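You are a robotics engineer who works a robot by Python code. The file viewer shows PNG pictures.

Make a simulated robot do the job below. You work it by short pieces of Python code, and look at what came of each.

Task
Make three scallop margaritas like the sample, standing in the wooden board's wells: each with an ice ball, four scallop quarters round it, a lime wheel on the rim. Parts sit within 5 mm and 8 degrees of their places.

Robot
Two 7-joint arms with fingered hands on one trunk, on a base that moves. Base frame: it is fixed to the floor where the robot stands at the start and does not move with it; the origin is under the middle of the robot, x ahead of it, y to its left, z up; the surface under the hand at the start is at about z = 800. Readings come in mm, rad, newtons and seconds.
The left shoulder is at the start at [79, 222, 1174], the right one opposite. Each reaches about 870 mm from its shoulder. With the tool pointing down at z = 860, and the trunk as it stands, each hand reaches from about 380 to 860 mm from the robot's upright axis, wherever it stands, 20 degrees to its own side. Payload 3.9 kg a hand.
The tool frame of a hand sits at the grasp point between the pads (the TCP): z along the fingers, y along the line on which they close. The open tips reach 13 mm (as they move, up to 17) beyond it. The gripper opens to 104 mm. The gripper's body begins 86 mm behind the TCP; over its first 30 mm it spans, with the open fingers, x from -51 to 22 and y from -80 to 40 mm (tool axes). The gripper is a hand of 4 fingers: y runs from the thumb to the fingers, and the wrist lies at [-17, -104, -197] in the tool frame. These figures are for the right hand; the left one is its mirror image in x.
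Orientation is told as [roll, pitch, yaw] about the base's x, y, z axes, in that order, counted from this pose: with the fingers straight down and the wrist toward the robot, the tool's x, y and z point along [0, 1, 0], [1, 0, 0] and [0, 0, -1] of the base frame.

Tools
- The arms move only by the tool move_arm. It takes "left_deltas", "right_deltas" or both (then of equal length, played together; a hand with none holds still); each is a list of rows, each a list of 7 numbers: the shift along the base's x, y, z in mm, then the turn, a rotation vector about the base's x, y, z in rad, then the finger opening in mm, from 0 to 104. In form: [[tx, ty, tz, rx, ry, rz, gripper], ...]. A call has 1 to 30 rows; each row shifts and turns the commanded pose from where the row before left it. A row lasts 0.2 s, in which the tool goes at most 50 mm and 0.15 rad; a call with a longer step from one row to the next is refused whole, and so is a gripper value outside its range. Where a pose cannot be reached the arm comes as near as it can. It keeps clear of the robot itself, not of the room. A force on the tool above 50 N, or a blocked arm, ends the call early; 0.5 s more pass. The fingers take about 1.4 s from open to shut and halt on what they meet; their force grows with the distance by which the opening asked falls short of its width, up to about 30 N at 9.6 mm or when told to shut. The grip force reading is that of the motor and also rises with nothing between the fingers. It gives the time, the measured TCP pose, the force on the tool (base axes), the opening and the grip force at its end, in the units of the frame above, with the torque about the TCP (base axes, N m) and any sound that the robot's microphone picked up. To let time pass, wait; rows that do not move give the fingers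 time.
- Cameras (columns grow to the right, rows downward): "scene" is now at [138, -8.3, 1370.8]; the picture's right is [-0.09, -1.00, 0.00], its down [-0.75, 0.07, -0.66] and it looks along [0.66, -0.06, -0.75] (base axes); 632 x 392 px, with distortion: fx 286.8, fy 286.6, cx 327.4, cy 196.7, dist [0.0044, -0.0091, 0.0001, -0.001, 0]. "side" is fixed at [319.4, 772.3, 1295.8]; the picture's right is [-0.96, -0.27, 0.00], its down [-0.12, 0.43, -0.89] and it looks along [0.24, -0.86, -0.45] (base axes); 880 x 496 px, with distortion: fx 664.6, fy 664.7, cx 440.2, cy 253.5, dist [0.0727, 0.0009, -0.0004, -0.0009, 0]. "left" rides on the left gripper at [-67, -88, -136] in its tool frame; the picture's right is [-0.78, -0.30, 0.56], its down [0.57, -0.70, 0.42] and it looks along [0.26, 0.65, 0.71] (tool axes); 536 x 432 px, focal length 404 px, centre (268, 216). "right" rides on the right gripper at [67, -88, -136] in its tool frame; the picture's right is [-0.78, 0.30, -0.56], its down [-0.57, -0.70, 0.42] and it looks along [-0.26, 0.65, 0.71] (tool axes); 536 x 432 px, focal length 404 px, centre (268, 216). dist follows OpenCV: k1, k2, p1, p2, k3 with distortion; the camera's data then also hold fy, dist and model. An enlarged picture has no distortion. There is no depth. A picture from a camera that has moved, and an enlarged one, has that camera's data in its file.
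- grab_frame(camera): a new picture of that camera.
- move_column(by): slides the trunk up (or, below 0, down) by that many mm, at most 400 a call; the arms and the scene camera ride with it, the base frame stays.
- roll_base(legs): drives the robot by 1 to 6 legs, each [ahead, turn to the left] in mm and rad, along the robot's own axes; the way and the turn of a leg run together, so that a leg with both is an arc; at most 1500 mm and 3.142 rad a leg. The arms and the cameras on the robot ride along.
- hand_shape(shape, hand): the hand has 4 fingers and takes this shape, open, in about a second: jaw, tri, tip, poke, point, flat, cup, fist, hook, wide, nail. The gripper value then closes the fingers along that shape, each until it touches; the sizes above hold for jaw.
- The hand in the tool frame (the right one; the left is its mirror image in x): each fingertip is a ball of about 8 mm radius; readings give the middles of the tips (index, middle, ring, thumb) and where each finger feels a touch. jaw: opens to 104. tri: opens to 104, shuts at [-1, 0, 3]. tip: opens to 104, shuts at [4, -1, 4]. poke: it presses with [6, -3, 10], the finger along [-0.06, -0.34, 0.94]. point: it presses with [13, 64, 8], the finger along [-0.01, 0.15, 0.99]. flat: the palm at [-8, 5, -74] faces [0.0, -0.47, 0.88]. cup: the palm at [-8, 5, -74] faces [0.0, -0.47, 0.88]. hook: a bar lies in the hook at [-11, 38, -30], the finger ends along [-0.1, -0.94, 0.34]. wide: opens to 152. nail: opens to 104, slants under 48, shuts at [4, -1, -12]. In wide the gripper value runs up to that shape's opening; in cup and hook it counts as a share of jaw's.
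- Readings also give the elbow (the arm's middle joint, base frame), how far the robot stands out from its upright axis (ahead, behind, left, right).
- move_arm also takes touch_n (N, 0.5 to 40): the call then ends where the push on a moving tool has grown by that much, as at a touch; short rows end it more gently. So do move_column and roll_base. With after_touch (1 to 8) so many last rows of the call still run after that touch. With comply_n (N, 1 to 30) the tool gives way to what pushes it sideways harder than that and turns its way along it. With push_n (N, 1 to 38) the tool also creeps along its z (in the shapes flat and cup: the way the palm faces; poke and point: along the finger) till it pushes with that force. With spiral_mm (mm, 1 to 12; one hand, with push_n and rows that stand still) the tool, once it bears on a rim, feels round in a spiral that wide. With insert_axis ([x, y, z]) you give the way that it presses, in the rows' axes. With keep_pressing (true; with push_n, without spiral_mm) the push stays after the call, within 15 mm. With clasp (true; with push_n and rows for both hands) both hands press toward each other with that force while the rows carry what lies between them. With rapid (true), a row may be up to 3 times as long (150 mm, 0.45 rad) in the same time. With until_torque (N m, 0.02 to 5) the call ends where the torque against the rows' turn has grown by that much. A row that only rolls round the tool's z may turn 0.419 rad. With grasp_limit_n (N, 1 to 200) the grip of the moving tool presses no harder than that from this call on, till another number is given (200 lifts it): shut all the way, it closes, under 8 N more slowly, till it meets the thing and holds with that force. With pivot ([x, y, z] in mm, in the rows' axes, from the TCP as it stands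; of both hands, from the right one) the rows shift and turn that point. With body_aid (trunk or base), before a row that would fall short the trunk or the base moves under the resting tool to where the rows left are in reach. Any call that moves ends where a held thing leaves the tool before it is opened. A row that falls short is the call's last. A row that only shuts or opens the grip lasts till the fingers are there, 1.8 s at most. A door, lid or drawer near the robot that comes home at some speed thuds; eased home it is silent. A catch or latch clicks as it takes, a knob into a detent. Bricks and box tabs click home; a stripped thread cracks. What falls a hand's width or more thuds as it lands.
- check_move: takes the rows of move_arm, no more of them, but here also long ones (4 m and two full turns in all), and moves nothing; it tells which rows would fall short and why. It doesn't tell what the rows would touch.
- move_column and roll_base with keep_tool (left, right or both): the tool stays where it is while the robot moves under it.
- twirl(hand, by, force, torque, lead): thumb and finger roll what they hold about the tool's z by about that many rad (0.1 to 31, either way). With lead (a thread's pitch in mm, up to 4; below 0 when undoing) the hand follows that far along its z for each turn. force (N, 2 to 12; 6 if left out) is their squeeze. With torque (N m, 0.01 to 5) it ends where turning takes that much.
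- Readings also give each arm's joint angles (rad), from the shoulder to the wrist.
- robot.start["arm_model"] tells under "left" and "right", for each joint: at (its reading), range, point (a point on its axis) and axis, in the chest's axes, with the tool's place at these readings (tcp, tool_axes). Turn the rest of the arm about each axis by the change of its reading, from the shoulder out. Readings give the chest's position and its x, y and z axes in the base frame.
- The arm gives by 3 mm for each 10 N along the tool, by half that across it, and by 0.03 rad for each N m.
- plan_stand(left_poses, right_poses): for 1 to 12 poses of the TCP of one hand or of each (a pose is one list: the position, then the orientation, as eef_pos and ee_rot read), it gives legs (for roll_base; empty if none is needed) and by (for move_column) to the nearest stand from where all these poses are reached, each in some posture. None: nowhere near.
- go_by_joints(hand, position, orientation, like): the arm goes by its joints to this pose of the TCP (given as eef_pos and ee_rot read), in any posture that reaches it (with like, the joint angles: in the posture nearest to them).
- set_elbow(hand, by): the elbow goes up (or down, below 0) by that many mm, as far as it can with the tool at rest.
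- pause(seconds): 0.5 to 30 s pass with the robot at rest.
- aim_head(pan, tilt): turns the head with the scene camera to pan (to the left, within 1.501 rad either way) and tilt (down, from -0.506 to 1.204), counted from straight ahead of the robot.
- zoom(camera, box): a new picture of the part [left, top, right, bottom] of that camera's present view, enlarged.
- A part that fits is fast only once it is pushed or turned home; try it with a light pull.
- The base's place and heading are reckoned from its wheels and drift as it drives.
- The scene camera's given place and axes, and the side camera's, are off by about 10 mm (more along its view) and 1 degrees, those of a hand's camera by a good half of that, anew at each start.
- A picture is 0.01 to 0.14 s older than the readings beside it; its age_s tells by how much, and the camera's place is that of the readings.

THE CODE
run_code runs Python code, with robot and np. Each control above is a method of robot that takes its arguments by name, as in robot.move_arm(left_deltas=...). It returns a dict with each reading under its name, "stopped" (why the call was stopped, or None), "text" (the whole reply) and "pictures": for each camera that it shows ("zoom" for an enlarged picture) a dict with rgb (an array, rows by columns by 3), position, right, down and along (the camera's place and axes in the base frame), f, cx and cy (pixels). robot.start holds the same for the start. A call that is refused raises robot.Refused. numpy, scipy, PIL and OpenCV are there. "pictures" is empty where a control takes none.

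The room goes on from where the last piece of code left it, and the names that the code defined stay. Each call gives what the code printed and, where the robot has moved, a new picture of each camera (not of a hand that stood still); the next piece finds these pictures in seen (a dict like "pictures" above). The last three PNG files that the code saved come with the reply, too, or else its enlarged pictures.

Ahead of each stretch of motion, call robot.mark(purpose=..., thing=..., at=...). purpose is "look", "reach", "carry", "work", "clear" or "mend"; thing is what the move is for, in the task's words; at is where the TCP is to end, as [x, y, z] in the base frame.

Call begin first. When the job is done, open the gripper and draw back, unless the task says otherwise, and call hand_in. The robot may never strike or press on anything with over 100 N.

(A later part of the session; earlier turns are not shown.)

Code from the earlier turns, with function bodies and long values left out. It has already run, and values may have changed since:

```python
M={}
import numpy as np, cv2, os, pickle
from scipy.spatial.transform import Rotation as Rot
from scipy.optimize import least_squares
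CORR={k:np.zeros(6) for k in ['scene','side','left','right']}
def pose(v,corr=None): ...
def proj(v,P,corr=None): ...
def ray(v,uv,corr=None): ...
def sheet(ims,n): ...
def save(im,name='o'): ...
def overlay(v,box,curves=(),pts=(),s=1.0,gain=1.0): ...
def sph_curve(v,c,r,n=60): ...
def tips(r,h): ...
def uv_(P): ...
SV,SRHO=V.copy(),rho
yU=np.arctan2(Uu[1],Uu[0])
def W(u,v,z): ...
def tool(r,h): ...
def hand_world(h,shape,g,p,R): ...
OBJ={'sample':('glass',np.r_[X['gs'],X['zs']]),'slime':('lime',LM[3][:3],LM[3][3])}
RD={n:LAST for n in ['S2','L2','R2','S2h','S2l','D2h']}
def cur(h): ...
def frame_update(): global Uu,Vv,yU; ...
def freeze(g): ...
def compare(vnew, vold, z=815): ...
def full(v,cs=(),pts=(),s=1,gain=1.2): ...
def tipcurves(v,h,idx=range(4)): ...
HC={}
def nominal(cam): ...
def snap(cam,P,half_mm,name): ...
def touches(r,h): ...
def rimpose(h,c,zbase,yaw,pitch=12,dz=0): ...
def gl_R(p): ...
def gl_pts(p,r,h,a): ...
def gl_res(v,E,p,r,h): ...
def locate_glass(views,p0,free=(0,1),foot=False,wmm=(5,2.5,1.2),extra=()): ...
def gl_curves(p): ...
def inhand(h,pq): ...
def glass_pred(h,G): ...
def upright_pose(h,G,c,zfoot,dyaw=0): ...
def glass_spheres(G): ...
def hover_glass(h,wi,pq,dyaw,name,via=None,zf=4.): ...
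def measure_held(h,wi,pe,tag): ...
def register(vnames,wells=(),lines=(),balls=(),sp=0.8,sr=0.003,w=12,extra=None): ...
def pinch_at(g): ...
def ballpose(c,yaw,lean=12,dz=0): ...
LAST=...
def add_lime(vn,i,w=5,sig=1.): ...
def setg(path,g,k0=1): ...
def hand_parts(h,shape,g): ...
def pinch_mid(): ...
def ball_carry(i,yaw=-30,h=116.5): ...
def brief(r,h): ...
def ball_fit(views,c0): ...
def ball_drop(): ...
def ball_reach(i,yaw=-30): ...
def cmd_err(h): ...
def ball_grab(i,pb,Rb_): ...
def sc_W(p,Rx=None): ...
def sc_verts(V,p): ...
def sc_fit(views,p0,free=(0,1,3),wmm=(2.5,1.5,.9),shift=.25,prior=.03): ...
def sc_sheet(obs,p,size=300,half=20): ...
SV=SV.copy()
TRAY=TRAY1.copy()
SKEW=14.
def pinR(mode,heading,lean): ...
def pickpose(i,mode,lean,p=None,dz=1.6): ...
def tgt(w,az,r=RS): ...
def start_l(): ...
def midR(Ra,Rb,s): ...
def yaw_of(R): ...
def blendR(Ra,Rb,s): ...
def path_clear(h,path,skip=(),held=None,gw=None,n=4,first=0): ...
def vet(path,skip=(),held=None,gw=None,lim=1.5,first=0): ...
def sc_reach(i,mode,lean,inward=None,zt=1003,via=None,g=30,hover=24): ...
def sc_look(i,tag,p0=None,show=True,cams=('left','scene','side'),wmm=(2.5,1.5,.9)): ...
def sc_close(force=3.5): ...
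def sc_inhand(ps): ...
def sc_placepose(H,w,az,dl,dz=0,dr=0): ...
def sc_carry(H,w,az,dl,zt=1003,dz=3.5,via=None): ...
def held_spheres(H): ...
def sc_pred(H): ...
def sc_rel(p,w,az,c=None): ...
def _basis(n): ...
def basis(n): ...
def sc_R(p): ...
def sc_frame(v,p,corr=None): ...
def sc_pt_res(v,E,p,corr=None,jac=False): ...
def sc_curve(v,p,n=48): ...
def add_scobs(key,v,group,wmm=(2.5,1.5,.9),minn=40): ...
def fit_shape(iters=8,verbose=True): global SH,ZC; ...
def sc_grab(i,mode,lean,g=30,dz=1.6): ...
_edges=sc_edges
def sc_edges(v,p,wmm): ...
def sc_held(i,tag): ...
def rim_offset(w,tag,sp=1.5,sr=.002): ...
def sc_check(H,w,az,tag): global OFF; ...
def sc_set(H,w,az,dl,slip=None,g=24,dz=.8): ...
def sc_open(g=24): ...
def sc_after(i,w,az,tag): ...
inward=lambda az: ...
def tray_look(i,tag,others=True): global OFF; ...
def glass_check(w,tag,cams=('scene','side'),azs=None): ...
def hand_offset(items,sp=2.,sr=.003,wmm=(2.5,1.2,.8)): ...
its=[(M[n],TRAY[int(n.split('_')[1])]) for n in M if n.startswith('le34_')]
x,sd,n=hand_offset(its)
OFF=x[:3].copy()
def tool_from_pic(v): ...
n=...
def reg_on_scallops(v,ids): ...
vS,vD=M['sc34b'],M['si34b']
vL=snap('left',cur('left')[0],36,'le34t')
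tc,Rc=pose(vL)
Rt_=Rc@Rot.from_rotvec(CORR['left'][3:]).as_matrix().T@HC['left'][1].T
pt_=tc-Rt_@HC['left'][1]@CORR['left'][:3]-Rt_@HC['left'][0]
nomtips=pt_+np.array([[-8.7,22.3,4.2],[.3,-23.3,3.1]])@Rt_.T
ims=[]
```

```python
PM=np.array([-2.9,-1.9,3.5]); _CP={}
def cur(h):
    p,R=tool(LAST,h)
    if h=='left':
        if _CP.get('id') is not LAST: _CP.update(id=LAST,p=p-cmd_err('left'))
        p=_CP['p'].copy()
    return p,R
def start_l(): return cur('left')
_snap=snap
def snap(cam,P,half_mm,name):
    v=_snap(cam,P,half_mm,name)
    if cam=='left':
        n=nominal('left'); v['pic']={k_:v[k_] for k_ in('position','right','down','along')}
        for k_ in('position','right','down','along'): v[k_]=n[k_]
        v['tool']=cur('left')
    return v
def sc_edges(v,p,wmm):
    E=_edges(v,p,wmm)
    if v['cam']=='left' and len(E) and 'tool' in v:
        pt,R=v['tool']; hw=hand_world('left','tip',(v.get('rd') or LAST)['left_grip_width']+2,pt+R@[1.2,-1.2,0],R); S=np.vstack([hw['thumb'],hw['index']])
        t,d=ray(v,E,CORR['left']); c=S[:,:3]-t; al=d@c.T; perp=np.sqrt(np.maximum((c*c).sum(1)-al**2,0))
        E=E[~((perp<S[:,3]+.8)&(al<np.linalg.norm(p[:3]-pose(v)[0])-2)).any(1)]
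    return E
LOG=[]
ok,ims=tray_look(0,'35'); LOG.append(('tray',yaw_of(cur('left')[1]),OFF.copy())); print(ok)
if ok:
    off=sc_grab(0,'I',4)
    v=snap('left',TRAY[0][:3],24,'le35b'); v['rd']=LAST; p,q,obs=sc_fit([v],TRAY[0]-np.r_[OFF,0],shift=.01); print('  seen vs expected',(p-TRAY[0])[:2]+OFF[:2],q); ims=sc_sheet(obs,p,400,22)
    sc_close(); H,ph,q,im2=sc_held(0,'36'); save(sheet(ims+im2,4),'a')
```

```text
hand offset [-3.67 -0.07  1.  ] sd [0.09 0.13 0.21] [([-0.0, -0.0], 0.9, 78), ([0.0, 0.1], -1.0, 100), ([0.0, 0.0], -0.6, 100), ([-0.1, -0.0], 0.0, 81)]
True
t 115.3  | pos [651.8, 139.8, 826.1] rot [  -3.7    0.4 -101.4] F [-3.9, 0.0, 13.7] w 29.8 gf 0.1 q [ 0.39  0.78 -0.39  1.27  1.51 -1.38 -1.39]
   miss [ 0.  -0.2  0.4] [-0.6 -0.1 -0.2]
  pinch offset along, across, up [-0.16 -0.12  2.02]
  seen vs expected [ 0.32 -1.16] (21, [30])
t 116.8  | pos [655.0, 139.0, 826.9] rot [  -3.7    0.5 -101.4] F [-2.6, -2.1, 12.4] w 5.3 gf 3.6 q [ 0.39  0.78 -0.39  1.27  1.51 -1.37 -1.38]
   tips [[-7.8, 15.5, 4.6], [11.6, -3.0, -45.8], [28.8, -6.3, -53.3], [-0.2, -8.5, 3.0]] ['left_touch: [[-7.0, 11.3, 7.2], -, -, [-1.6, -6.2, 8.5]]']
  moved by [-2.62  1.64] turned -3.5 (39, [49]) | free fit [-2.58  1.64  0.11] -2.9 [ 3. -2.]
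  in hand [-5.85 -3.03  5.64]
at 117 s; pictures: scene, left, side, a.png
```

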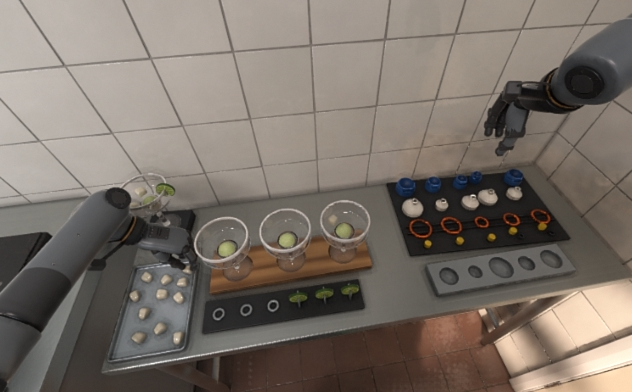

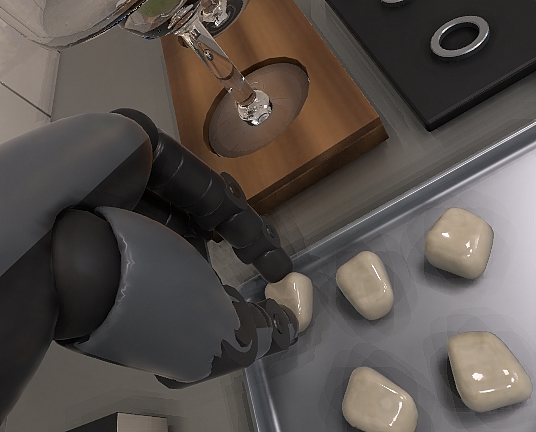

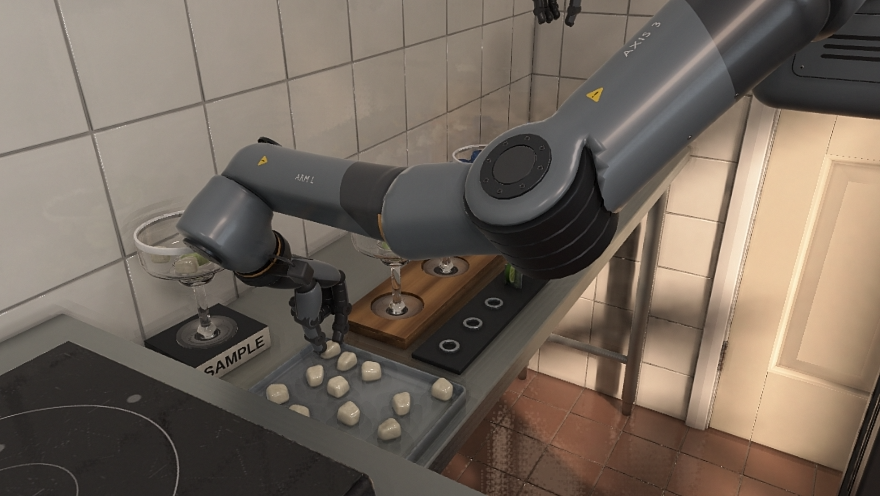

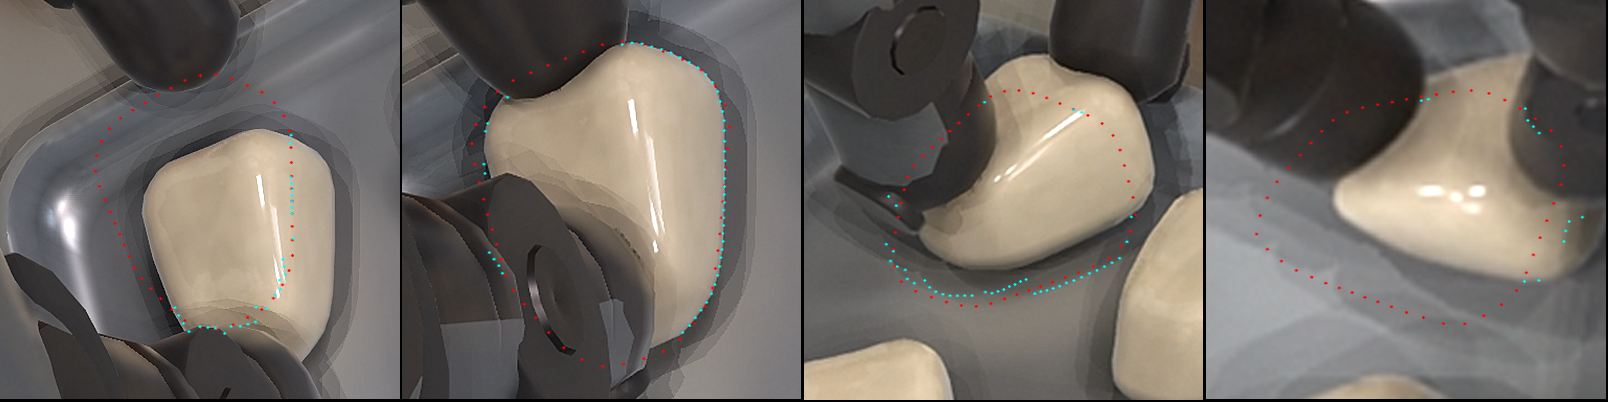

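```python
import inspect
P=np.array([650,142,818.])
def show(cam,P,half,name,size=600,gain=1.2):
    v=snap(cam,P,half,name); im=np.clip(v['rgb'].astype(float)*gain,0,255).astype(np.uint8)
    return v,cv2.resize(im,(im.shape[1]*size//im.shape[0],size),interpolation=cv2.INTER_CUBIC)
vs=[show(c,P,40,c[:2]+'37',500) for c in ('left','side','scene')]
save(np.hstack([i for _,i in vs]),'a')
v,im=show('side',np.array([700,160,900.]),170,'si37b',800); save(im,'b')
print([ (k,o[0]) for k,o in OBJ.items()])
print(TRAY[0],OFF,cur('left')[0])
```

```text
[('sample', 'glass'), ('slime', 'lime'), ('g0', 'glass'), ('ball0', 'ball'), ('lime0', 'lime'), ('g1', 'glass'), ('ball1', 'ball'), ('lime1', 'lime'), ('g2', 'glass'), ('ball2', 'ball'), ('lime2', 'lime'), ('s0', 'scal'), ('s1', 'scal'), ('s2', 'scal'), ('s3', 'scal'), ('s4', 'scal'), ('s5', 'scal'), ('s6', 'scal'), ('s7', 'scal'), ('s8', 'scal'), ('s9', 'scal'), ('s10', 'scal'), ('s11', 'scal')]
[647.29 145.27 814.46   1.13] [-3.67 -0.07  1.  ] [653.81 142.74 818.69]
at 117 s; pictures: b.png
```

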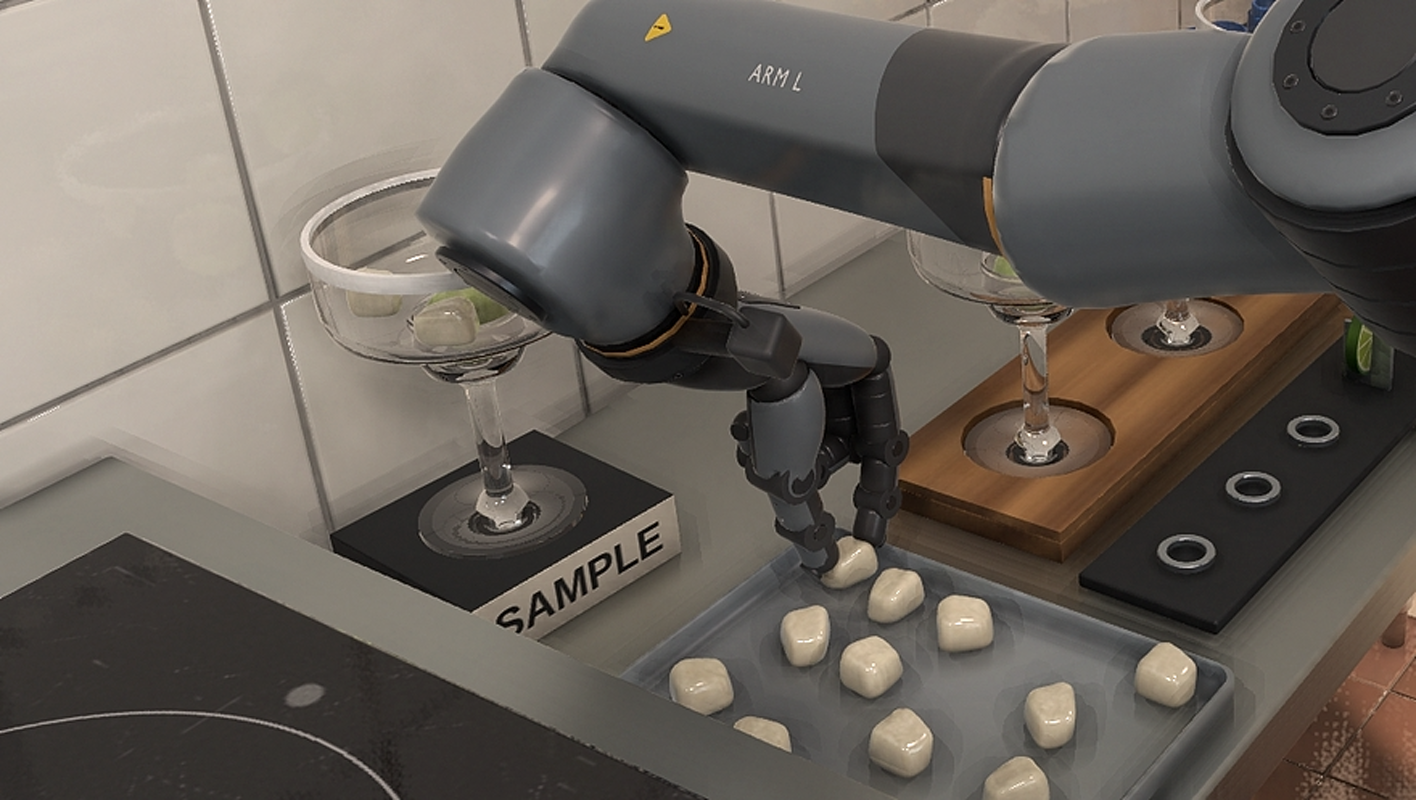

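```python
for (v,i),n in zip(vs,'abc'):
    print(i.shape); save(cv2.resize(i,None,fx=1.4,fy=1.4,interpolation=cv2.INTER_CUBIC),n)
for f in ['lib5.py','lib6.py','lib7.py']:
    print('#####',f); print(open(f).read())
```

```text
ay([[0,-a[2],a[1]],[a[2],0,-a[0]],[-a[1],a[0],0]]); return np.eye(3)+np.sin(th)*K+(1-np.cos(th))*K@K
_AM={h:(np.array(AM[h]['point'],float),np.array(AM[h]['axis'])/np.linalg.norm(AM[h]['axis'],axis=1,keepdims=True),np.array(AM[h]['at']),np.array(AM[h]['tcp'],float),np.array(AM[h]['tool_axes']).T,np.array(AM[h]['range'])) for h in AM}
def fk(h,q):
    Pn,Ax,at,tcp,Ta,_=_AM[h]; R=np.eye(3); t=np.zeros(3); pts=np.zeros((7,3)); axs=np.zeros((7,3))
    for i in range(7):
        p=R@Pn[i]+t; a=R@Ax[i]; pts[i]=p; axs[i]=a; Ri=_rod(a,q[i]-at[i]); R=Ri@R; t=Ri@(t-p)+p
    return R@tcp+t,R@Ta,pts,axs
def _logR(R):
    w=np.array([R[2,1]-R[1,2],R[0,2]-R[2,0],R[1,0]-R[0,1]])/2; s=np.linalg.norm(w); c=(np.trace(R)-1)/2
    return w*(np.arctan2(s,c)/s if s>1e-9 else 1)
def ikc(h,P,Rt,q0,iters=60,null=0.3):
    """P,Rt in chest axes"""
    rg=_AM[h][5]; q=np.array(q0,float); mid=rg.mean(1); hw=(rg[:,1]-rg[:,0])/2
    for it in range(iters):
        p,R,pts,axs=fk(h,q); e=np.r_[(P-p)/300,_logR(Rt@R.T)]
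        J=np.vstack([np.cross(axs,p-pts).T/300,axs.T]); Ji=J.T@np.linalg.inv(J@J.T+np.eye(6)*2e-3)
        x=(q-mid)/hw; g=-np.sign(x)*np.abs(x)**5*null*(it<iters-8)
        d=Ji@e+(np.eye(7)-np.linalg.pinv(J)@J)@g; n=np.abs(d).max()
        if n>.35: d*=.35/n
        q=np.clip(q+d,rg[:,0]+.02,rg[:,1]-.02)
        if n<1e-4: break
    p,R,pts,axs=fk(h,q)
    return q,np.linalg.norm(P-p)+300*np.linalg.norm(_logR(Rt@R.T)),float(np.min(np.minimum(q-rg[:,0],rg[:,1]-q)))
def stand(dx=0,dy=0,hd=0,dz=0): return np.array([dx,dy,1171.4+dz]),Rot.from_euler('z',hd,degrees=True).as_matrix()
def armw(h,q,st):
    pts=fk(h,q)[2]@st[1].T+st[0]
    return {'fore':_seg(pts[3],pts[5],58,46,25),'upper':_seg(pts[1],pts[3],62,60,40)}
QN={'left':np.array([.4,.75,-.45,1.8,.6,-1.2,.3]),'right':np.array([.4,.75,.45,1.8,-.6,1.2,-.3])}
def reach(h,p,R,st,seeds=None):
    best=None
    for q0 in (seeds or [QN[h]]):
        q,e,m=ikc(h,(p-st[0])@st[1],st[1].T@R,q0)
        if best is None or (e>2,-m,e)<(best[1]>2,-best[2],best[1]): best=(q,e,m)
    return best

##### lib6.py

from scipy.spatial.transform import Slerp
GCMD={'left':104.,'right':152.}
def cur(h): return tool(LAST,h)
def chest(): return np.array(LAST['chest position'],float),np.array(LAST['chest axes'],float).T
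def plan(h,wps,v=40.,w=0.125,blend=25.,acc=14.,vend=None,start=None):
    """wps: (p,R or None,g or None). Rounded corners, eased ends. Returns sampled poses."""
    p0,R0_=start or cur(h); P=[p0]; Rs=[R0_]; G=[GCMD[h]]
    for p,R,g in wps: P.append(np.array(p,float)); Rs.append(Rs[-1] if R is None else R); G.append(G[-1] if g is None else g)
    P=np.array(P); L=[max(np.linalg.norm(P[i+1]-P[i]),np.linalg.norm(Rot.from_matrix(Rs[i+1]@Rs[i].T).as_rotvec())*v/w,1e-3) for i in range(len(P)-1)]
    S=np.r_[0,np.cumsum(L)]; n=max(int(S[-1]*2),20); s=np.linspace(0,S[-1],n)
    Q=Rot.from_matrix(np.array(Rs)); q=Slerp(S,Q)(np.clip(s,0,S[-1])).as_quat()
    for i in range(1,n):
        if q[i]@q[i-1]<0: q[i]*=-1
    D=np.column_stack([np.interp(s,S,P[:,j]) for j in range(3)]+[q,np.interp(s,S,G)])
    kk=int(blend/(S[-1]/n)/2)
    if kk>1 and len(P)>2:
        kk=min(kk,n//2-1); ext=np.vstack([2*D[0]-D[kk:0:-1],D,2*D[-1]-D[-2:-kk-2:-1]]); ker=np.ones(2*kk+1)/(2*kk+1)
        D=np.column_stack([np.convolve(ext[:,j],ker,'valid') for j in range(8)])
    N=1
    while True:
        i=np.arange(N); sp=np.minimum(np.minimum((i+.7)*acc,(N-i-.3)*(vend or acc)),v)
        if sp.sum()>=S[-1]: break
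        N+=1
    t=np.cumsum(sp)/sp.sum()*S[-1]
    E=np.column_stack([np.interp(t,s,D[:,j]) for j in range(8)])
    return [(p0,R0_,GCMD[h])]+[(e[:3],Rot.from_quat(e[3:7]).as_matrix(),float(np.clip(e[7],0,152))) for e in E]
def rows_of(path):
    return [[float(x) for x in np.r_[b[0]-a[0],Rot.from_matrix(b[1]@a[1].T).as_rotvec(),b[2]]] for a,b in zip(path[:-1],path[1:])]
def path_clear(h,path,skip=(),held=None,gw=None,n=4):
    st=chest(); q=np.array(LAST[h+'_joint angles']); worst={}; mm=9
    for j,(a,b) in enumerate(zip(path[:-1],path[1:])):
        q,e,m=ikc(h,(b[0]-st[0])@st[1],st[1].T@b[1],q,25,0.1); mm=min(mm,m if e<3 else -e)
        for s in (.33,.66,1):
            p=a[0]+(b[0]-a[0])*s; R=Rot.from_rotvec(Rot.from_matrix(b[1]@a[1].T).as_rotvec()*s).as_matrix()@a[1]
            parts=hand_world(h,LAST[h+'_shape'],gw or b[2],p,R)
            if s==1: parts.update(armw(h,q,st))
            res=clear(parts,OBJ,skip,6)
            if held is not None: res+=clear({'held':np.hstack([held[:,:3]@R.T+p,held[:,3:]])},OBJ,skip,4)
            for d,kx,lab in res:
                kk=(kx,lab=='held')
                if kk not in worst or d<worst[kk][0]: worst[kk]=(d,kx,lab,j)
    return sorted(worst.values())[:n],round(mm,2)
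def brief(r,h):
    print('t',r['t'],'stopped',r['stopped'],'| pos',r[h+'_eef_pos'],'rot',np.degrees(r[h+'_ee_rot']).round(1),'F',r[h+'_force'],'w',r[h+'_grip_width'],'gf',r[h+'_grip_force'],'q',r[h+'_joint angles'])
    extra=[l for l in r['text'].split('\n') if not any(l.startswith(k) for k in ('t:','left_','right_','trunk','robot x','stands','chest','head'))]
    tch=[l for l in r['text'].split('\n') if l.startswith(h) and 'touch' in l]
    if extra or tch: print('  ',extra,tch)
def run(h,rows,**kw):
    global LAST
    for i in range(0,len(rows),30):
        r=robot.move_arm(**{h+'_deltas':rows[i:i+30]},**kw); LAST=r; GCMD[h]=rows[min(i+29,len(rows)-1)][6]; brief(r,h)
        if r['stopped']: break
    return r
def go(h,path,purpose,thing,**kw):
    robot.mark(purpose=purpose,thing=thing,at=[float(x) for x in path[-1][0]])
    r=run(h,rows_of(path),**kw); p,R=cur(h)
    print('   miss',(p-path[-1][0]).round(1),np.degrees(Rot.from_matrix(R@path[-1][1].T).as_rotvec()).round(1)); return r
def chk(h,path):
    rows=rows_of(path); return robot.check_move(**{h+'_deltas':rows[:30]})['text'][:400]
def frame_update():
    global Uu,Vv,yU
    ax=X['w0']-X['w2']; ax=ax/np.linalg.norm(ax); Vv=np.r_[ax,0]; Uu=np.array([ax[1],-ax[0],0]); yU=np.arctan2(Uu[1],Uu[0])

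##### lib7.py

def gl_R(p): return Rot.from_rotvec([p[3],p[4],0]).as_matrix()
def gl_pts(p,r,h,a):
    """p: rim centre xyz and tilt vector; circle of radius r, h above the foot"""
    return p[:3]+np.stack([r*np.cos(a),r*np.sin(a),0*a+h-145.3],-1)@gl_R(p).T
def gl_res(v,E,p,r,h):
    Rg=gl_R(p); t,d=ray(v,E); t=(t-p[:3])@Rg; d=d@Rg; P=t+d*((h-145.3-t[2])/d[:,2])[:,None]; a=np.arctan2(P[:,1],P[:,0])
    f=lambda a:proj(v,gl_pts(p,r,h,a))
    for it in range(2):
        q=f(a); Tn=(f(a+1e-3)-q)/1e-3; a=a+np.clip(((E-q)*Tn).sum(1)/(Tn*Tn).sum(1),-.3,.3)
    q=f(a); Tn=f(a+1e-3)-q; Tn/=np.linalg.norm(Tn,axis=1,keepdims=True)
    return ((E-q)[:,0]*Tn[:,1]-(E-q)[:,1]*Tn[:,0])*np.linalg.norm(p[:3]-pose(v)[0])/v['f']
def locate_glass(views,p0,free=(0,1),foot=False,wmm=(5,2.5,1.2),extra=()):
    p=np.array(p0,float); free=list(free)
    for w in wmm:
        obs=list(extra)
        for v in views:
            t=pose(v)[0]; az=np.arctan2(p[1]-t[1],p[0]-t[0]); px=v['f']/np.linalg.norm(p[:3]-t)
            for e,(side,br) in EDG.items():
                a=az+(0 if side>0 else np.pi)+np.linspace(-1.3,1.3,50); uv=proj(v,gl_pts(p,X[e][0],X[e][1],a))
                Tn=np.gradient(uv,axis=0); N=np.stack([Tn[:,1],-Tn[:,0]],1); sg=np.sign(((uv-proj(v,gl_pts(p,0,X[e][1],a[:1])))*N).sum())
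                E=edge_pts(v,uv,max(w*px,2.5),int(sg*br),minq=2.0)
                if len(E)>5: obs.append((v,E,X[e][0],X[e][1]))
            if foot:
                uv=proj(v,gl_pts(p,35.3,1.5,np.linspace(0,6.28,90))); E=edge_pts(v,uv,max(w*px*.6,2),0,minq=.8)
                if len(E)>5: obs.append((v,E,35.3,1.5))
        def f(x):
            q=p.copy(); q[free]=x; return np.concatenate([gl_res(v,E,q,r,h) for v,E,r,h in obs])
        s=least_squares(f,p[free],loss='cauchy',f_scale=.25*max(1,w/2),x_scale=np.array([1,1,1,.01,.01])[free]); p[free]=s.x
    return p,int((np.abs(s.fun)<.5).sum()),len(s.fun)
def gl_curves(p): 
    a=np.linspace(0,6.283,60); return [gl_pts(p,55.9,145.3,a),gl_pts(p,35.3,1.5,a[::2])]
at 117 s; pictures: a.png, b.png, c.png
```

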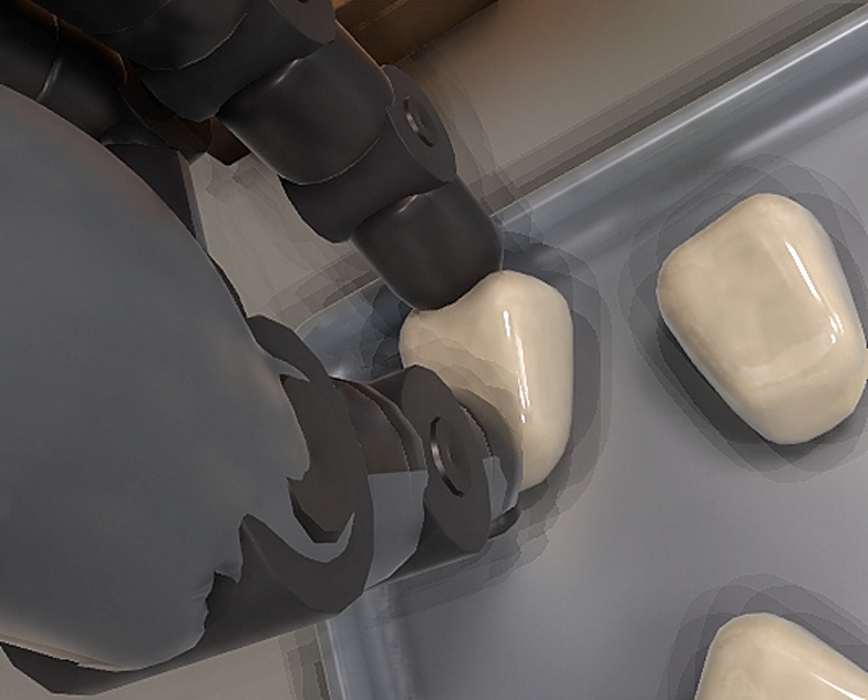

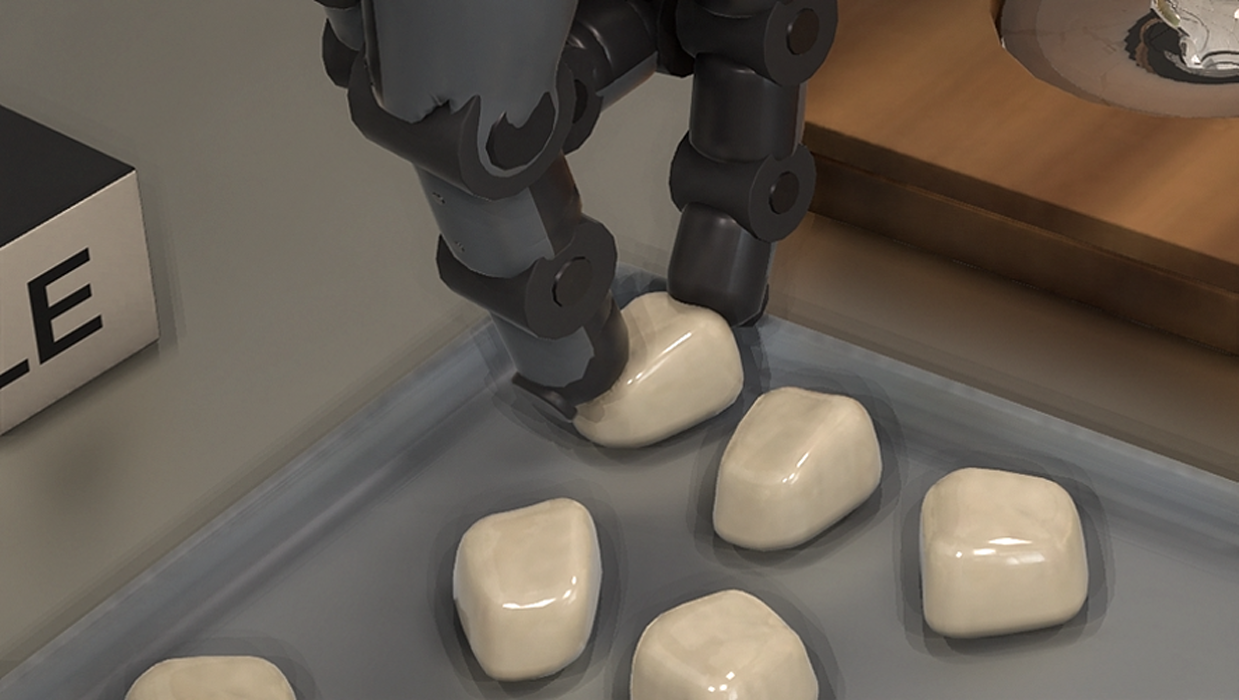

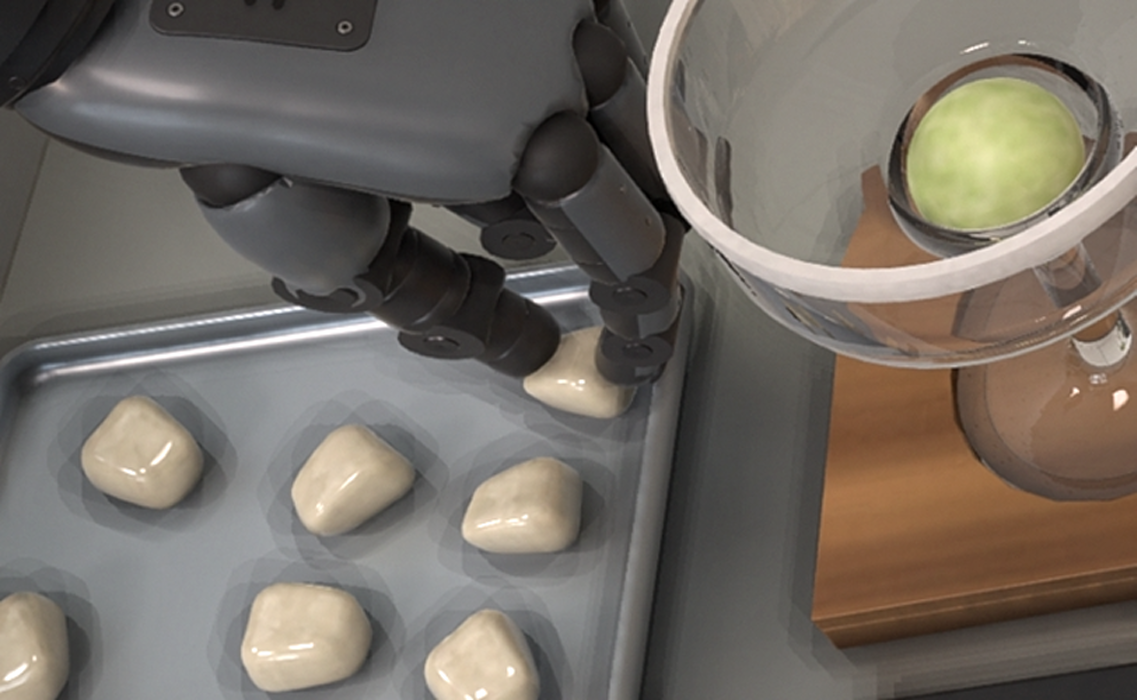

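```python
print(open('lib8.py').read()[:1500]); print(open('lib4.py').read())
print(SV,SRHO,PM,SKEW)
for i in range(12): print(i,TRAY[i][:3],np.degrees(TRAY[i][3]).round(1))
for i,m,l in [(0,'I',4),(8,'O',18),(8,'I',18)]:
    pp,Rp=pickpose(i,m,l); print(i,m,pp,yaw_of(Rp),Rp.round(3))
```

```text
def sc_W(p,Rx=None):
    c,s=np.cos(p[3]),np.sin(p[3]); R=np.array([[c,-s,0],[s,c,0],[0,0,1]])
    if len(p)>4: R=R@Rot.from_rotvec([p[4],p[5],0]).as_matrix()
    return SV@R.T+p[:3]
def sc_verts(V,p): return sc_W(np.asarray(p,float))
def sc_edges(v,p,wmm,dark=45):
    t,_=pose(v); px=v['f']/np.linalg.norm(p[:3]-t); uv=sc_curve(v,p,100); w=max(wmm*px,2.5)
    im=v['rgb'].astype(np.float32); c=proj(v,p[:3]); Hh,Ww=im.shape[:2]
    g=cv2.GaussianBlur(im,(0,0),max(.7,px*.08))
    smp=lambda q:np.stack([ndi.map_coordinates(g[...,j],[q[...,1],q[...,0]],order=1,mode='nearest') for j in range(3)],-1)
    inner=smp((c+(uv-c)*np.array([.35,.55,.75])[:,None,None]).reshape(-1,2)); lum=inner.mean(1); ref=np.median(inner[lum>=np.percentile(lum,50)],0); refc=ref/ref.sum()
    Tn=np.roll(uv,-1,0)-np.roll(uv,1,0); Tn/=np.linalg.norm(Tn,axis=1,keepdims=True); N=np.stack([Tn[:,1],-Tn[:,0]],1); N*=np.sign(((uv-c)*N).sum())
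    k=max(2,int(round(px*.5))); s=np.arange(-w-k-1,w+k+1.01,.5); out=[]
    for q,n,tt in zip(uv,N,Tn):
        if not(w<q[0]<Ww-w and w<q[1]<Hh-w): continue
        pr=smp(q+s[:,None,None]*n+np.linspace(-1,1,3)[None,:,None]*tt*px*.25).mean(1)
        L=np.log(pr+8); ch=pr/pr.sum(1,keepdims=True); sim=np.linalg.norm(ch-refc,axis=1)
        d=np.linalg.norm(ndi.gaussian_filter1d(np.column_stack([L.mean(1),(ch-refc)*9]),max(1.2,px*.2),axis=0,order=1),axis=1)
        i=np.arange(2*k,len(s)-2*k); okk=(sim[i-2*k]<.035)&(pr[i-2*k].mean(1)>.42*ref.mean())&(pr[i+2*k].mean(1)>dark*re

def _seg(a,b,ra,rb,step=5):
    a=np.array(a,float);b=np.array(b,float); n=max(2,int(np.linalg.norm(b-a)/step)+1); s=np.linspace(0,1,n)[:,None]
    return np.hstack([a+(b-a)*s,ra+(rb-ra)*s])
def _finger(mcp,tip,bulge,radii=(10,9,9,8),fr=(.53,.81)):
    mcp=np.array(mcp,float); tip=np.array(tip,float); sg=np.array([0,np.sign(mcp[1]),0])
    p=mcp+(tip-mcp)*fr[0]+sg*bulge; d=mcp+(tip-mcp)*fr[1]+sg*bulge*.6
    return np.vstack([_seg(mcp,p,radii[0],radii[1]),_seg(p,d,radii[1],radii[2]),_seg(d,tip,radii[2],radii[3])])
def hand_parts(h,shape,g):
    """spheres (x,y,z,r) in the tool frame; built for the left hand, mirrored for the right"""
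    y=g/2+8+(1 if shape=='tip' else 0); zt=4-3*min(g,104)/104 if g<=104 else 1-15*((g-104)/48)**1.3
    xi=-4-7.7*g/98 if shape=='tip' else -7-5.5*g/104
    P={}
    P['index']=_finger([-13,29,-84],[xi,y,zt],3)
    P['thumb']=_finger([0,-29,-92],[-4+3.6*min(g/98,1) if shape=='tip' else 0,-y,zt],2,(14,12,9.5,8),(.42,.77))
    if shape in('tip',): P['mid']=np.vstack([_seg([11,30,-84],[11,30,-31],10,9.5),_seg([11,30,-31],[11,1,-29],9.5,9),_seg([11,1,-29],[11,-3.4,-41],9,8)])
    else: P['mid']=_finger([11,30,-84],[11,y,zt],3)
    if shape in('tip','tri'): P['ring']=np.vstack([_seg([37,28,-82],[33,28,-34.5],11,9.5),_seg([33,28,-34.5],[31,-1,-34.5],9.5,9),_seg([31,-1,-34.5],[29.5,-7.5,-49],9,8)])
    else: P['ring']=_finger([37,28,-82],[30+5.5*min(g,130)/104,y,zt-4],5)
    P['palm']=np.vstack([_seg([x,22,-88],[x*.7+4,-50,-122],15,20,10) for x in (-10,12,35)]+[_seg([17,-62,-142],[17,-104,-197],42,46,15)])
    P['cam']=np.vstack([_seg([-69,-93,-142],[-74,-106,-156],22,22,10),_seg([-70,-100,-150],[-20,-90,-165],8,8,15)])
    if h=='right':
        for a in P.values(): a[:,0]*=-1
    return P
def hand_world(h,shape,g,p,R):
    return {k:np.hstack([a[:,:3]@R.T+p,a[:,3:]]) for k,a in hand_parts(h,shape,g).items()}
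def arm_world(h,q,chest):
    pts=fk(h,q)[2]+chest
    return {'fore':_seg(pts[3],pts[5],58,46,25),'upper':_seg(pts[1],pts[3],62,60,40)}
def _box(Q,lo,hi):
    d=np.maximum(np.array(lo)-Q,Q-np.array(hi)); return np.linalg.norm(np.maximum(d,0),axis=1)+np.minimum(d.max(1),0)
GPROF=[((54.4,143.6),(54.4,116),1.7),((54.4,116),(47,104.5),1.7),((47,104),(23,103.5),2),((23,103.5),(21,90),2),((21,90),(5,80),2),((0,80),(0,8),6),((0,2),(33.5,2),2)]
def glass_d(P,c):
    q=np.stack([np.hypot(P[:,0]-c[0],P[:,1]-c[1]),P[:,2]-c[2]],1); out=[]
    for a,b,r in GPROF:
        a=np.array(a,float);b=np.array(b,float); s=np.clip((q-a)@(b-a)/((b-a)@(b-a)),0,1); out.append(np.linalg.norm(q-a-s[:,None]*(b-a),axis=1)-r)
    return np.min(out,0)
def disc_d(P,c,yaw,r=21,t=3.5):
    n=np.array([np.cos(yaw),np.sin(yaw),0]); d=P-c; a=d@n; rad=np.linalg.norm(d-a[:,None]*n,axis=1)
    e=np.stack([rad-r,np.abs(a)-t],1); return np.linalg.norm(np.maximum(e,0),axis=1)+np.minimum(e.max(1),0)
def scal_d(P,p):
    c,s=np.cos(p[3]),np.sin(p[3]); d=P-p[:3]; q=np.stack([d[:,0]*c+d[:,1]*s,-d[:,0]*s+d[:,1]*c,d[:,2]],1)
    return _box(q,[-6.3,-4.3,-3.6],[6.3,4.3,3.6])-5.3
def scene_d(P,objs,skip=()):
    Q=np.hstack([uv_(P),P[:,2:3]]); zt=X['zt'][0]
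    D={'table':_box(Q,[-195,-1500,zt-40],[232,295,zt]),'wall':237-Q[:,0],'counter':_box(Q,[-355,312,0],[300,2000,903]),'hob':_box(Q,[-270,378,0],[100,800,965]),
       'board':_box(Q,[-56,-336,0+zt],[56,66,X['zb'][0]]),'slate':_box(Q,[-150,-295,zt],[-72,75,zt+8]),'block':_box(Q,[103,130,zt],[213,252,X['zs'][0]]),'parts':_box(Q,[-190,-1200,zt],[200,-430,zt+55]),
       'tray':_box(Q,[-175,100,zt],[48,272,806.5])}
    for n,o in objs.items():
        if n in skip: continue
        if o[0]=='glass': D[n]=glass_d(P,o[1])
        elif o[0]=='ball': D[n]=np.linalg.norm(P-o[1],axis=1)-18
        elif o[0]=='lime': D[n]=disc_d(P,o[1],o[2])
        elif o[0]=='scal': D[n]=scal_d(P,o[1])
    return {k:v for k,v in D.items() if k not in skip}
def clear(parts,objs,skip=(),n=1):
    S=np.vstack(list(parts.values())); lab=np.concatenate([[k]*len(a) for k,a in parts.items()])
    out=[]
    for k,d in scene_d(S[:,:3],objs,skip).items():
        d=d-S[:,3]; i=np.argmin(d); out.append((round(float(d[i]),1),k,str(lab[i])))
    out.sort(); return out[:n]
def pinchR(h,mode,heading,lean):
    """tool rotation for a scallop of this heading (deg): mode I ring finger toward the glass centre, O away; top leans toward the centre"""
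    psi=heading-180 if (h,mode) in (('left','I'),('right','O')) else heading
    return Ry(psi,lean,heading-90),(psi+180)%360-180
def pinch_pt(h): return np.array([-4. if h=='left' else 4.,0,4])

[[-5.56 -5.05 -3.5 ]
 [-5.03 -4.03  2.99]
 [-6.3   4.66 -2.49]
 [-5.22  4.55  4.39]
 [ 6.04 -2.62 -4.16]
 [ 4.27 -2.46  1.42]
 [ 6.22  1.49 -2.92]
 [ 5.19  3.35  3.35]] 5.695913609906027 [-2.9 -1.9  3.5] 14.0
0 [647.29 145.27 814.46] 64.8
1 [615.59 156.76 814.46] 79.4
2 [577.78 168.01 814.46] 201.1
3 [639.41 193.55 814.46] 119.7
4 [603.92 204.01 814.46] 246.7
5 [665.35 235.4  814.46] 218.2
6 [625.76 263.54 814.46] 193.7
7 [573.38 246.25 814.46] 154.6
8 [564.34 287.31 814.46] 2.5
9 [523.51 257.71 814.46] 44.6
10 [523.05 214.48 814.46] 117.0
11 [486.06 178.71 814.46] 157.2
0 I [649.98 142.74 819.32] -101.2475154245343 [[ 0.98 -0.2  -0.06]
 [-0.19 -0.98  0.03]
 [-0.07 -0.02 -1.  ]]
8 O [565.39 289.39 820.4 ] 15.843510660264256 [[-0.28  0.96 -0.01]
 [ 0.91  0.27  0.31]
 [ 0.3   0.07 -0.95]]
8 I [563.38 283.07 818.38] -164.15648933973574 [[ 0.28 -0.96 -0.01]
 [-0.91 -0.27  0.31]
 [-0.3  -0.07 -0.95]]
at 117 s; pictures: none, as the robot has not moved
```

```python
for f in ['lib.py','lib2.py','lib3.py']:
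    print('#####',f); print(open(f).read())
for i in range(12): print(i,uv_(TRAY[i][None,:3]).round(1),(np.degrees(TRAY[i][3]-yU)).round(1))
print(np.degrees(yU))
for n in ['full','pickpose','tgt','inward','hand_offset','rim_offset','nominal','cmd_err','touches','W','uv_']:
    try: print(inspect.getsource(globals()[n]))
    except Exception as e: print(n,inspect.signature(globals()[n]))
```

```text
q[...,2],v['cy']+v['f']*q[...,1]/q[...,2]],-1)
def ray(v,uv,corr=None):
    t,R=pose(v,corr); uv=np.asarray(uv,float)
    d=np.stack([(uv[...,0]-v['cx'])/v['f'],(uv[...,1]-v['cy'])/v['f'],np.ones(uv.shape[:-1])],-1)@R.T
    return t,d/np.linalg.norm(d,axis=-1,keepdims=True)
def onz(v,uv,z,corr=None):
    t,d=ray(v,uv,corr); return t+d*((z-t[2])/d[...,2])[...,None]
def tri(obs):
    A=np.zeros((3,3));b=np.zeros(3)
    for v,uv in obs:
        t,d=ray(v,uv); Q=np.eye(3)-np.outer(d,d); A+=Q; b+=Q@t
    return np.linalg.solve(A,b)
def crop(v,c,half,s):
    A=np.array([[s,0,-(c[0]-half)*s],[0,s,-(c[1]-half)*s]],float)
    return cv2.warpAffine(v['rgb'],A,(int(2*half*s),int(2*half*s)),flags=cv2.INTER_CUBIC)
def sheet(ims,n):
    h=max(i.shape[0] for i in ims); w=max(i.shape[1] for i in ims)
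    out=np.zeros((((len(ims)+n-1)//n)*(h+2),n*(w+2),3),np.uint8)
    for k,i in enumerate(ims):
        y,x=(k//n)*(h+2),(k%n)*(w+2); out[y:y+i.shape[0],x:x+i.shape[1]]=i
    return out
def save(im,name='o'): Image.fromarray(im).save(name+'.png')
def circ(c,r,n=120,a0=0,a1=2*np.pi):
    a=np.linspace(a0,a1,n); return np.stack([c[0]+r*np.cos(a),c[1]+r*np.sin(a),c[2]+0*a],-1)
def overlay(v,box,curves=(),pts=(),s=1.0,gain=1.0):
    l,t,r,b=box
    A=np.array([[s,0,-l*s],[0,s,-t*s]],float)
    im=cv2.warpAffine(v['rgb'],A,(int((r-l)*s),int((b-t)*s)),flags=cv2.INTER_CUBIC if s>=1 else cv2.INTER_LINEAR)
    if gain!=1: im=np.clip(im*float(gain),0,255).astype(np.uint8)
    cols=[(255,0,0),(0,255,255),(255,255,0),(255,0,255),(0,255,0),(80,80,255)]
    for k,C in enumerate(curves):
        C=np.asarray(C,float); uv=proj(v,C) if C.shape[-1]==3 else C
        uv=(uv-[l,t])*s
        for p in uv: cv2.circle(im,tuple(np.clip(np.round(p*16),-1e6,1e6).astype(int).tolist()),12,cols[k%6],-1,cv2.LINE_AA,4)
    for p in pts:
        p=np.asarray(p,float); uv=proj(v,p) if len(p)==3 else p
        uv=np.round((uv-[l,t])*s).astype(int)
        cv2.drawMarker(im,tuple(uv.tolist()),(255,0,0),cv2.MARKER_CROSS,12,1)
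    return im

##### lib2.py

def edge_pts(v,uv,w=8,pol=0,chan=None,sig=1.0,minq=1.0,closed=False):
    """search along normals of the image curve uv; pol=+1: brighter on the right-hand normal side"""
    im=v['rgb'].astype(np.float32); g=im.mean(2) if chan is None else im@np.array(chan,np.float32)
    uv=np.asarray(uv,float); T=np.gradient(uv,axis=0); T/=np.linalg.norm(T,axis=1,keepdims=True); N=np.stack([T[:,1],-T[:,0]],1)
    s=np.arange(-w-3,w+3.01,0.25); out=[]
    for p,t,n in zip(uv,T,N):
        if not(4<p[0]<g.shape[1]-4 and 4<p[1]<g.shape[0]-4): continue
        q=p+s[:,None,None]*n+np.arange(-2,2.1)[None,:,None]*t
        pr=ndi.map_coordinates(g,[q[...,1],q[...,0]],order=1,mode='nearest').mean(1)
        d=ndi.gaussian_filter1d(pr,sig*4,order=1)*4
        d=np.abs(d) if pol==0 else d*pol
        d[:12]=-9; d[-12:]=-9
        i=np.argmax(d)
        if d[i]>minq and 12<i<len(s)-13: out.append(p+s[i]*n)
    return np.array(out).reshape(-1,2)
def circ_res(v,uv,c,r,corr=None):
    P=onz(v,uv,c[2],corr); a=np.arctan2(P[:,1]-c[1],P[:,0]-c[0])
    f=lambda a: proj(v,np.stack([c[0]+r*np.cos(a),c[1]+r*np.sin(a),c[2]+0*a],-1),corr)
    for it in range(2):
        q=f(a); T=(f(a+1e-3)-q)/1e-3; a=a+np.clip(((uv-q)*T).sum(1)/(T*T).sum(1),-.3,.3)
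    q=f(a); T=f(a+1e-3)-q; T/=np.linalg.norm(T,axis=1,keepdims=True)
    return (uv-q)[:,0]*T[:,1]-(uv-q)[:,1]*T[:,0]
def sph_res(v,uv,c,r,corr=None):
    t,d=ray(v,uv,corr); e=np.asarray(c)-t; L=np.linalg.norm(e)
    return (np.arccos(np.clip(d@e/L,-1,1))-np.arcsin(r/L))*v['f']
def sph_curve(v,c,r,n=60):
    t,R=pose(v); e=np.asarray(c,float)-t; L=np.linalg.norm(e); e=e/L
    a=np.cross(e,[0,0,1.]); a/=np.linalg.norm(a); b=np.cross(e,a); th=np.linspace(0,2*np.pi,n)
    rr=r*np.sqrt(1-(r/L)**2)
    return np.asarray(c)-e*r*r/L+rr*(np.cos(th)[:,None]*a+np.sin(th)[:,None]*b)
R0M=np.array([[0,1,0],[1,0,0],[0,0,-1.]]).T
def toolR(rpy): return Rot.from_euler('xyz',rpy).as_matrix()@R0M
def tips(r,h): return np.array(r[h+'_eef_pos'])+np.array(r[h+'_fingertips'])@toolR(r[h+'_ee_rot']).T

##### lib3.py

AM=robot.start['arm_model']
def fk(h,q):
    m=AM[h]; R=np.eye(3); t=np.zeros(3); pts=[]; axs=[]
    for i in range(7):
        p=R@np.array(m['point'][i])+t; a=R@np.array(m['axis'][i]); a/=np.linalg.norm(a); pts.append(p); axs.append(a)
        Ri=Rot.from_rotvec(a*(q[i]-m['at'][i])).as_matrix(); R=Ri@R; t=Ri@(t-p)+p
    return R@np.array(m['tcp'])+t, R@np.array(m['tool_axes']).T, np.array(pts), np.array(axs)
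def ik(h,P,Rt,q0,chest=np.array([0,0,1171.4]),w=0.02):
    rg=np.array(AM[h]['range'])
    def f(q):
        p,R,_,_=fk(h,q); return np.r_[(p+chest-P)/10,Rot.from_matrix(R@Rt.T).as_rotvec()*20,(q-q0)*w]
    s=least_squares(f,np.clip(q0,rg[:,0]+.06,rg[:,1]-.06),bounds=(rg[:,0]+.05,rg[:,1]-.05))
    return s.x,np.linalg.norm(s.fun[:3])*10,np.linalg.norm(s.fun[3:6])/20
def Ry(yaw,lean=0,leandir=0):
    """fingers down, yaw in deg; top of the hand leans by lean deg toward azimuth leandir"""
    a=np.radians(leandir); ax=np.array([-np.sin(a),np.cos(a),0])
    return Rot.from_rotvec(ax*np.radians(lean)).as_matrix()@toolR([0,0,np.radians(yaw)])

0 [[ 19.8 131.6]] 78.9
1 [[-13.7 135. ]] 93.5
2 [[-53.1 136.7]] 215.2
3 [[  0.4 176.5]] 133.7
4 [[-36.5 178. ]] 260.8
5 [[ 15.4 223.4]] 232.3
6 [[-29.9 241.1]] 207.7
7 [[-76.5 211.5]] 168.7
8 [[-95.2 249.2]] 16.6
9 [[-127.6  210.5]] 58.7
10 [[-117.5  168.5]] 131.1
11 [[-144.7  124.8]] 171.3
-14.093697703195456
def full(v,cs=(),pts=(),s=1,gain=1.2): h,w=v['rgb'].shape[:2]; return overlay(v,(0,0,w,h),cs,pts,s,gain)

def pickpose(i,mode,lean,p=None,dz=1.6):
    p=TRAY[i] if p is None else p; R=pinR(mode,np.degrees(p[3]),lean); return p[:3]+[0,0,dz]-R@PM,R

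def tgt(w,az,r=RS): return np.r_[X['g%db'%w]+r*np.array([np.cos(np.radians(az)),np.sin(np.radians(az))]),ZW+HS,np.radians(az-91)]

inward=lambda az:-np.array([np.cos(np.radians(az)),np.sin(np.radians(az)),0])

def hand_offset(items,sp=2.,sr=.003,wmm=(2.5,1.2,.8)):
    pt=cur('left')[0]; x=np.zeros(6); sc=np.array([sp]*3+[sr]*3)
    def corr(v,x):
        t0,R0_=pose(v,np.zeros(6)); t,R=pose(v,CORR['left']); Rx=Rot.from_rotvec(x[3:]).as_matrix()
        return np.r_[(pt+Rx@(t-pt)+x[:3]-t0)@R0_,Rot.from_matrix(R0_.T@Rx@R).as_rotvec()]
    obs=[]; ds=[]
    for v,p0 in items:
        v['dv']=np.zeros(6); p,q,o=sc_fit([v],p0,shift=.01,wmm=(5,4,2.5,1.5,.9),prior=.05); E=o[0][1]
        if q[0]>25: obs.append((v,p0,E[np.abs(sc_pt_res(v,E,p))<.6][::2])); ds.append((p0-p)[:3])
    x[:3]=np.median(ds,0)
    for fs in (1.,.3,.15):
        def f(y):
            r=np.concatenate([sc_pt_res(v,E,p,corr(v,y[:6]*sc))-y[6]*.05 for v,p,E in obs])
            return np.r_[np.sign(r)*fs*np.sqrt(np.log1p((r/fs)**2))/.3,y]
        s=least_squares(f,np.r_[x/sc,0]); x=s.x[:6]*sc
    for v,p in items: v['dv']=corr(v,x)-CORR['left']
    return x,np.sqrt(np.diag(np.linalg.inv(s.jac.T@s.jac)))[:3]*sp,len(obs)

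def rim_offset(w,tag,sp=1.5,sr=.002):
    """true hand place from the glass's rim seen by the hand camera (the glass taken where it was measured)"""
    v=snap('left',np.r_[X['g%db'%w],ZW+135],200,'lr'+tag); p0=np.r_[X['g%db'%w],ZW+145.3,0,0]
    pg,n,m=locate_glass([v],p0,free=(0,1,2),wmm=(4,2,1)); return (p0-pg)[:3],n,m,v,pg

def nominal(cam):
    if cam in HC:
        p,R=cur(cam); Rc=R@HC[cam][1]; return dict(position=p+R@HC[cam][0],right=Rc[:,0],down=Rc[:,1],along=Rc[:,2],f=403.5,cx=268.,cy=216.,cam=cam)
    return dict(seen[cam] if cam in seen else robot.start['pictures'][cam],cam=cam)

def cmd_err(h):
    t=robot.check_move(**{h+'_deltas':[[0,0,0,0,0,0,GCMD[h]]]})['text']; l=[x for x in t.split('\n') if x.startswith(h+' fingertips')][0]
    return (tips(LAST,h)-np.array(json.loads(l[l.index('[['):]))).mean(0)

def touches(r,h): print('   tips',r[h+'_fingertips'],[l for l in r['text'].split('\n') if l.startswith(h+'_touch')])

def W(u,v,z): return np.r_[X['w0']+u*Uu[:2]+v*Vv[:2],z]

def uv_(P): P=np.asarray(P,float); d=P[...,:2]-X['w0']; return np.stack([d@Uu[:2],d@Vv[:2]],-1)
at 117 s; pictures: none, as the robot has not moved
```

```python
Pc=W(-62,186,812)
vS=snap('scene',Pc,135,'sctray'); vD=snap('side',Pc,135,'sitray'); vL=snap('left',np.array([630,150,815.]),90,'letray')
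def rect(u0,u1,v0,v1,z,n=40):
    s=np.linspace(0,1,n)
    return np.array([W(u0+(u1-u0)*a,v0,z) for a in s]+[W(u1,v0+(v1-v0)*a,z) for a in s]+[W(u1+(u0-u1)*a,v1,z) for a in s]+[W(u0,v1+(v0-v1)*a,z) for a in s])
for v,n in ((vS,'a'),(vD,'b'),(vL,'c')):
    im=full(v,[rect(-175,48,100,272,816)],gain=1.3); print(im.shape); save(im,n)
```

```text
(389, 632, 3)
(497, 880, 3)
(432, 536, 3)
at 117 s; pictures: a.png, b.png, c.png
```

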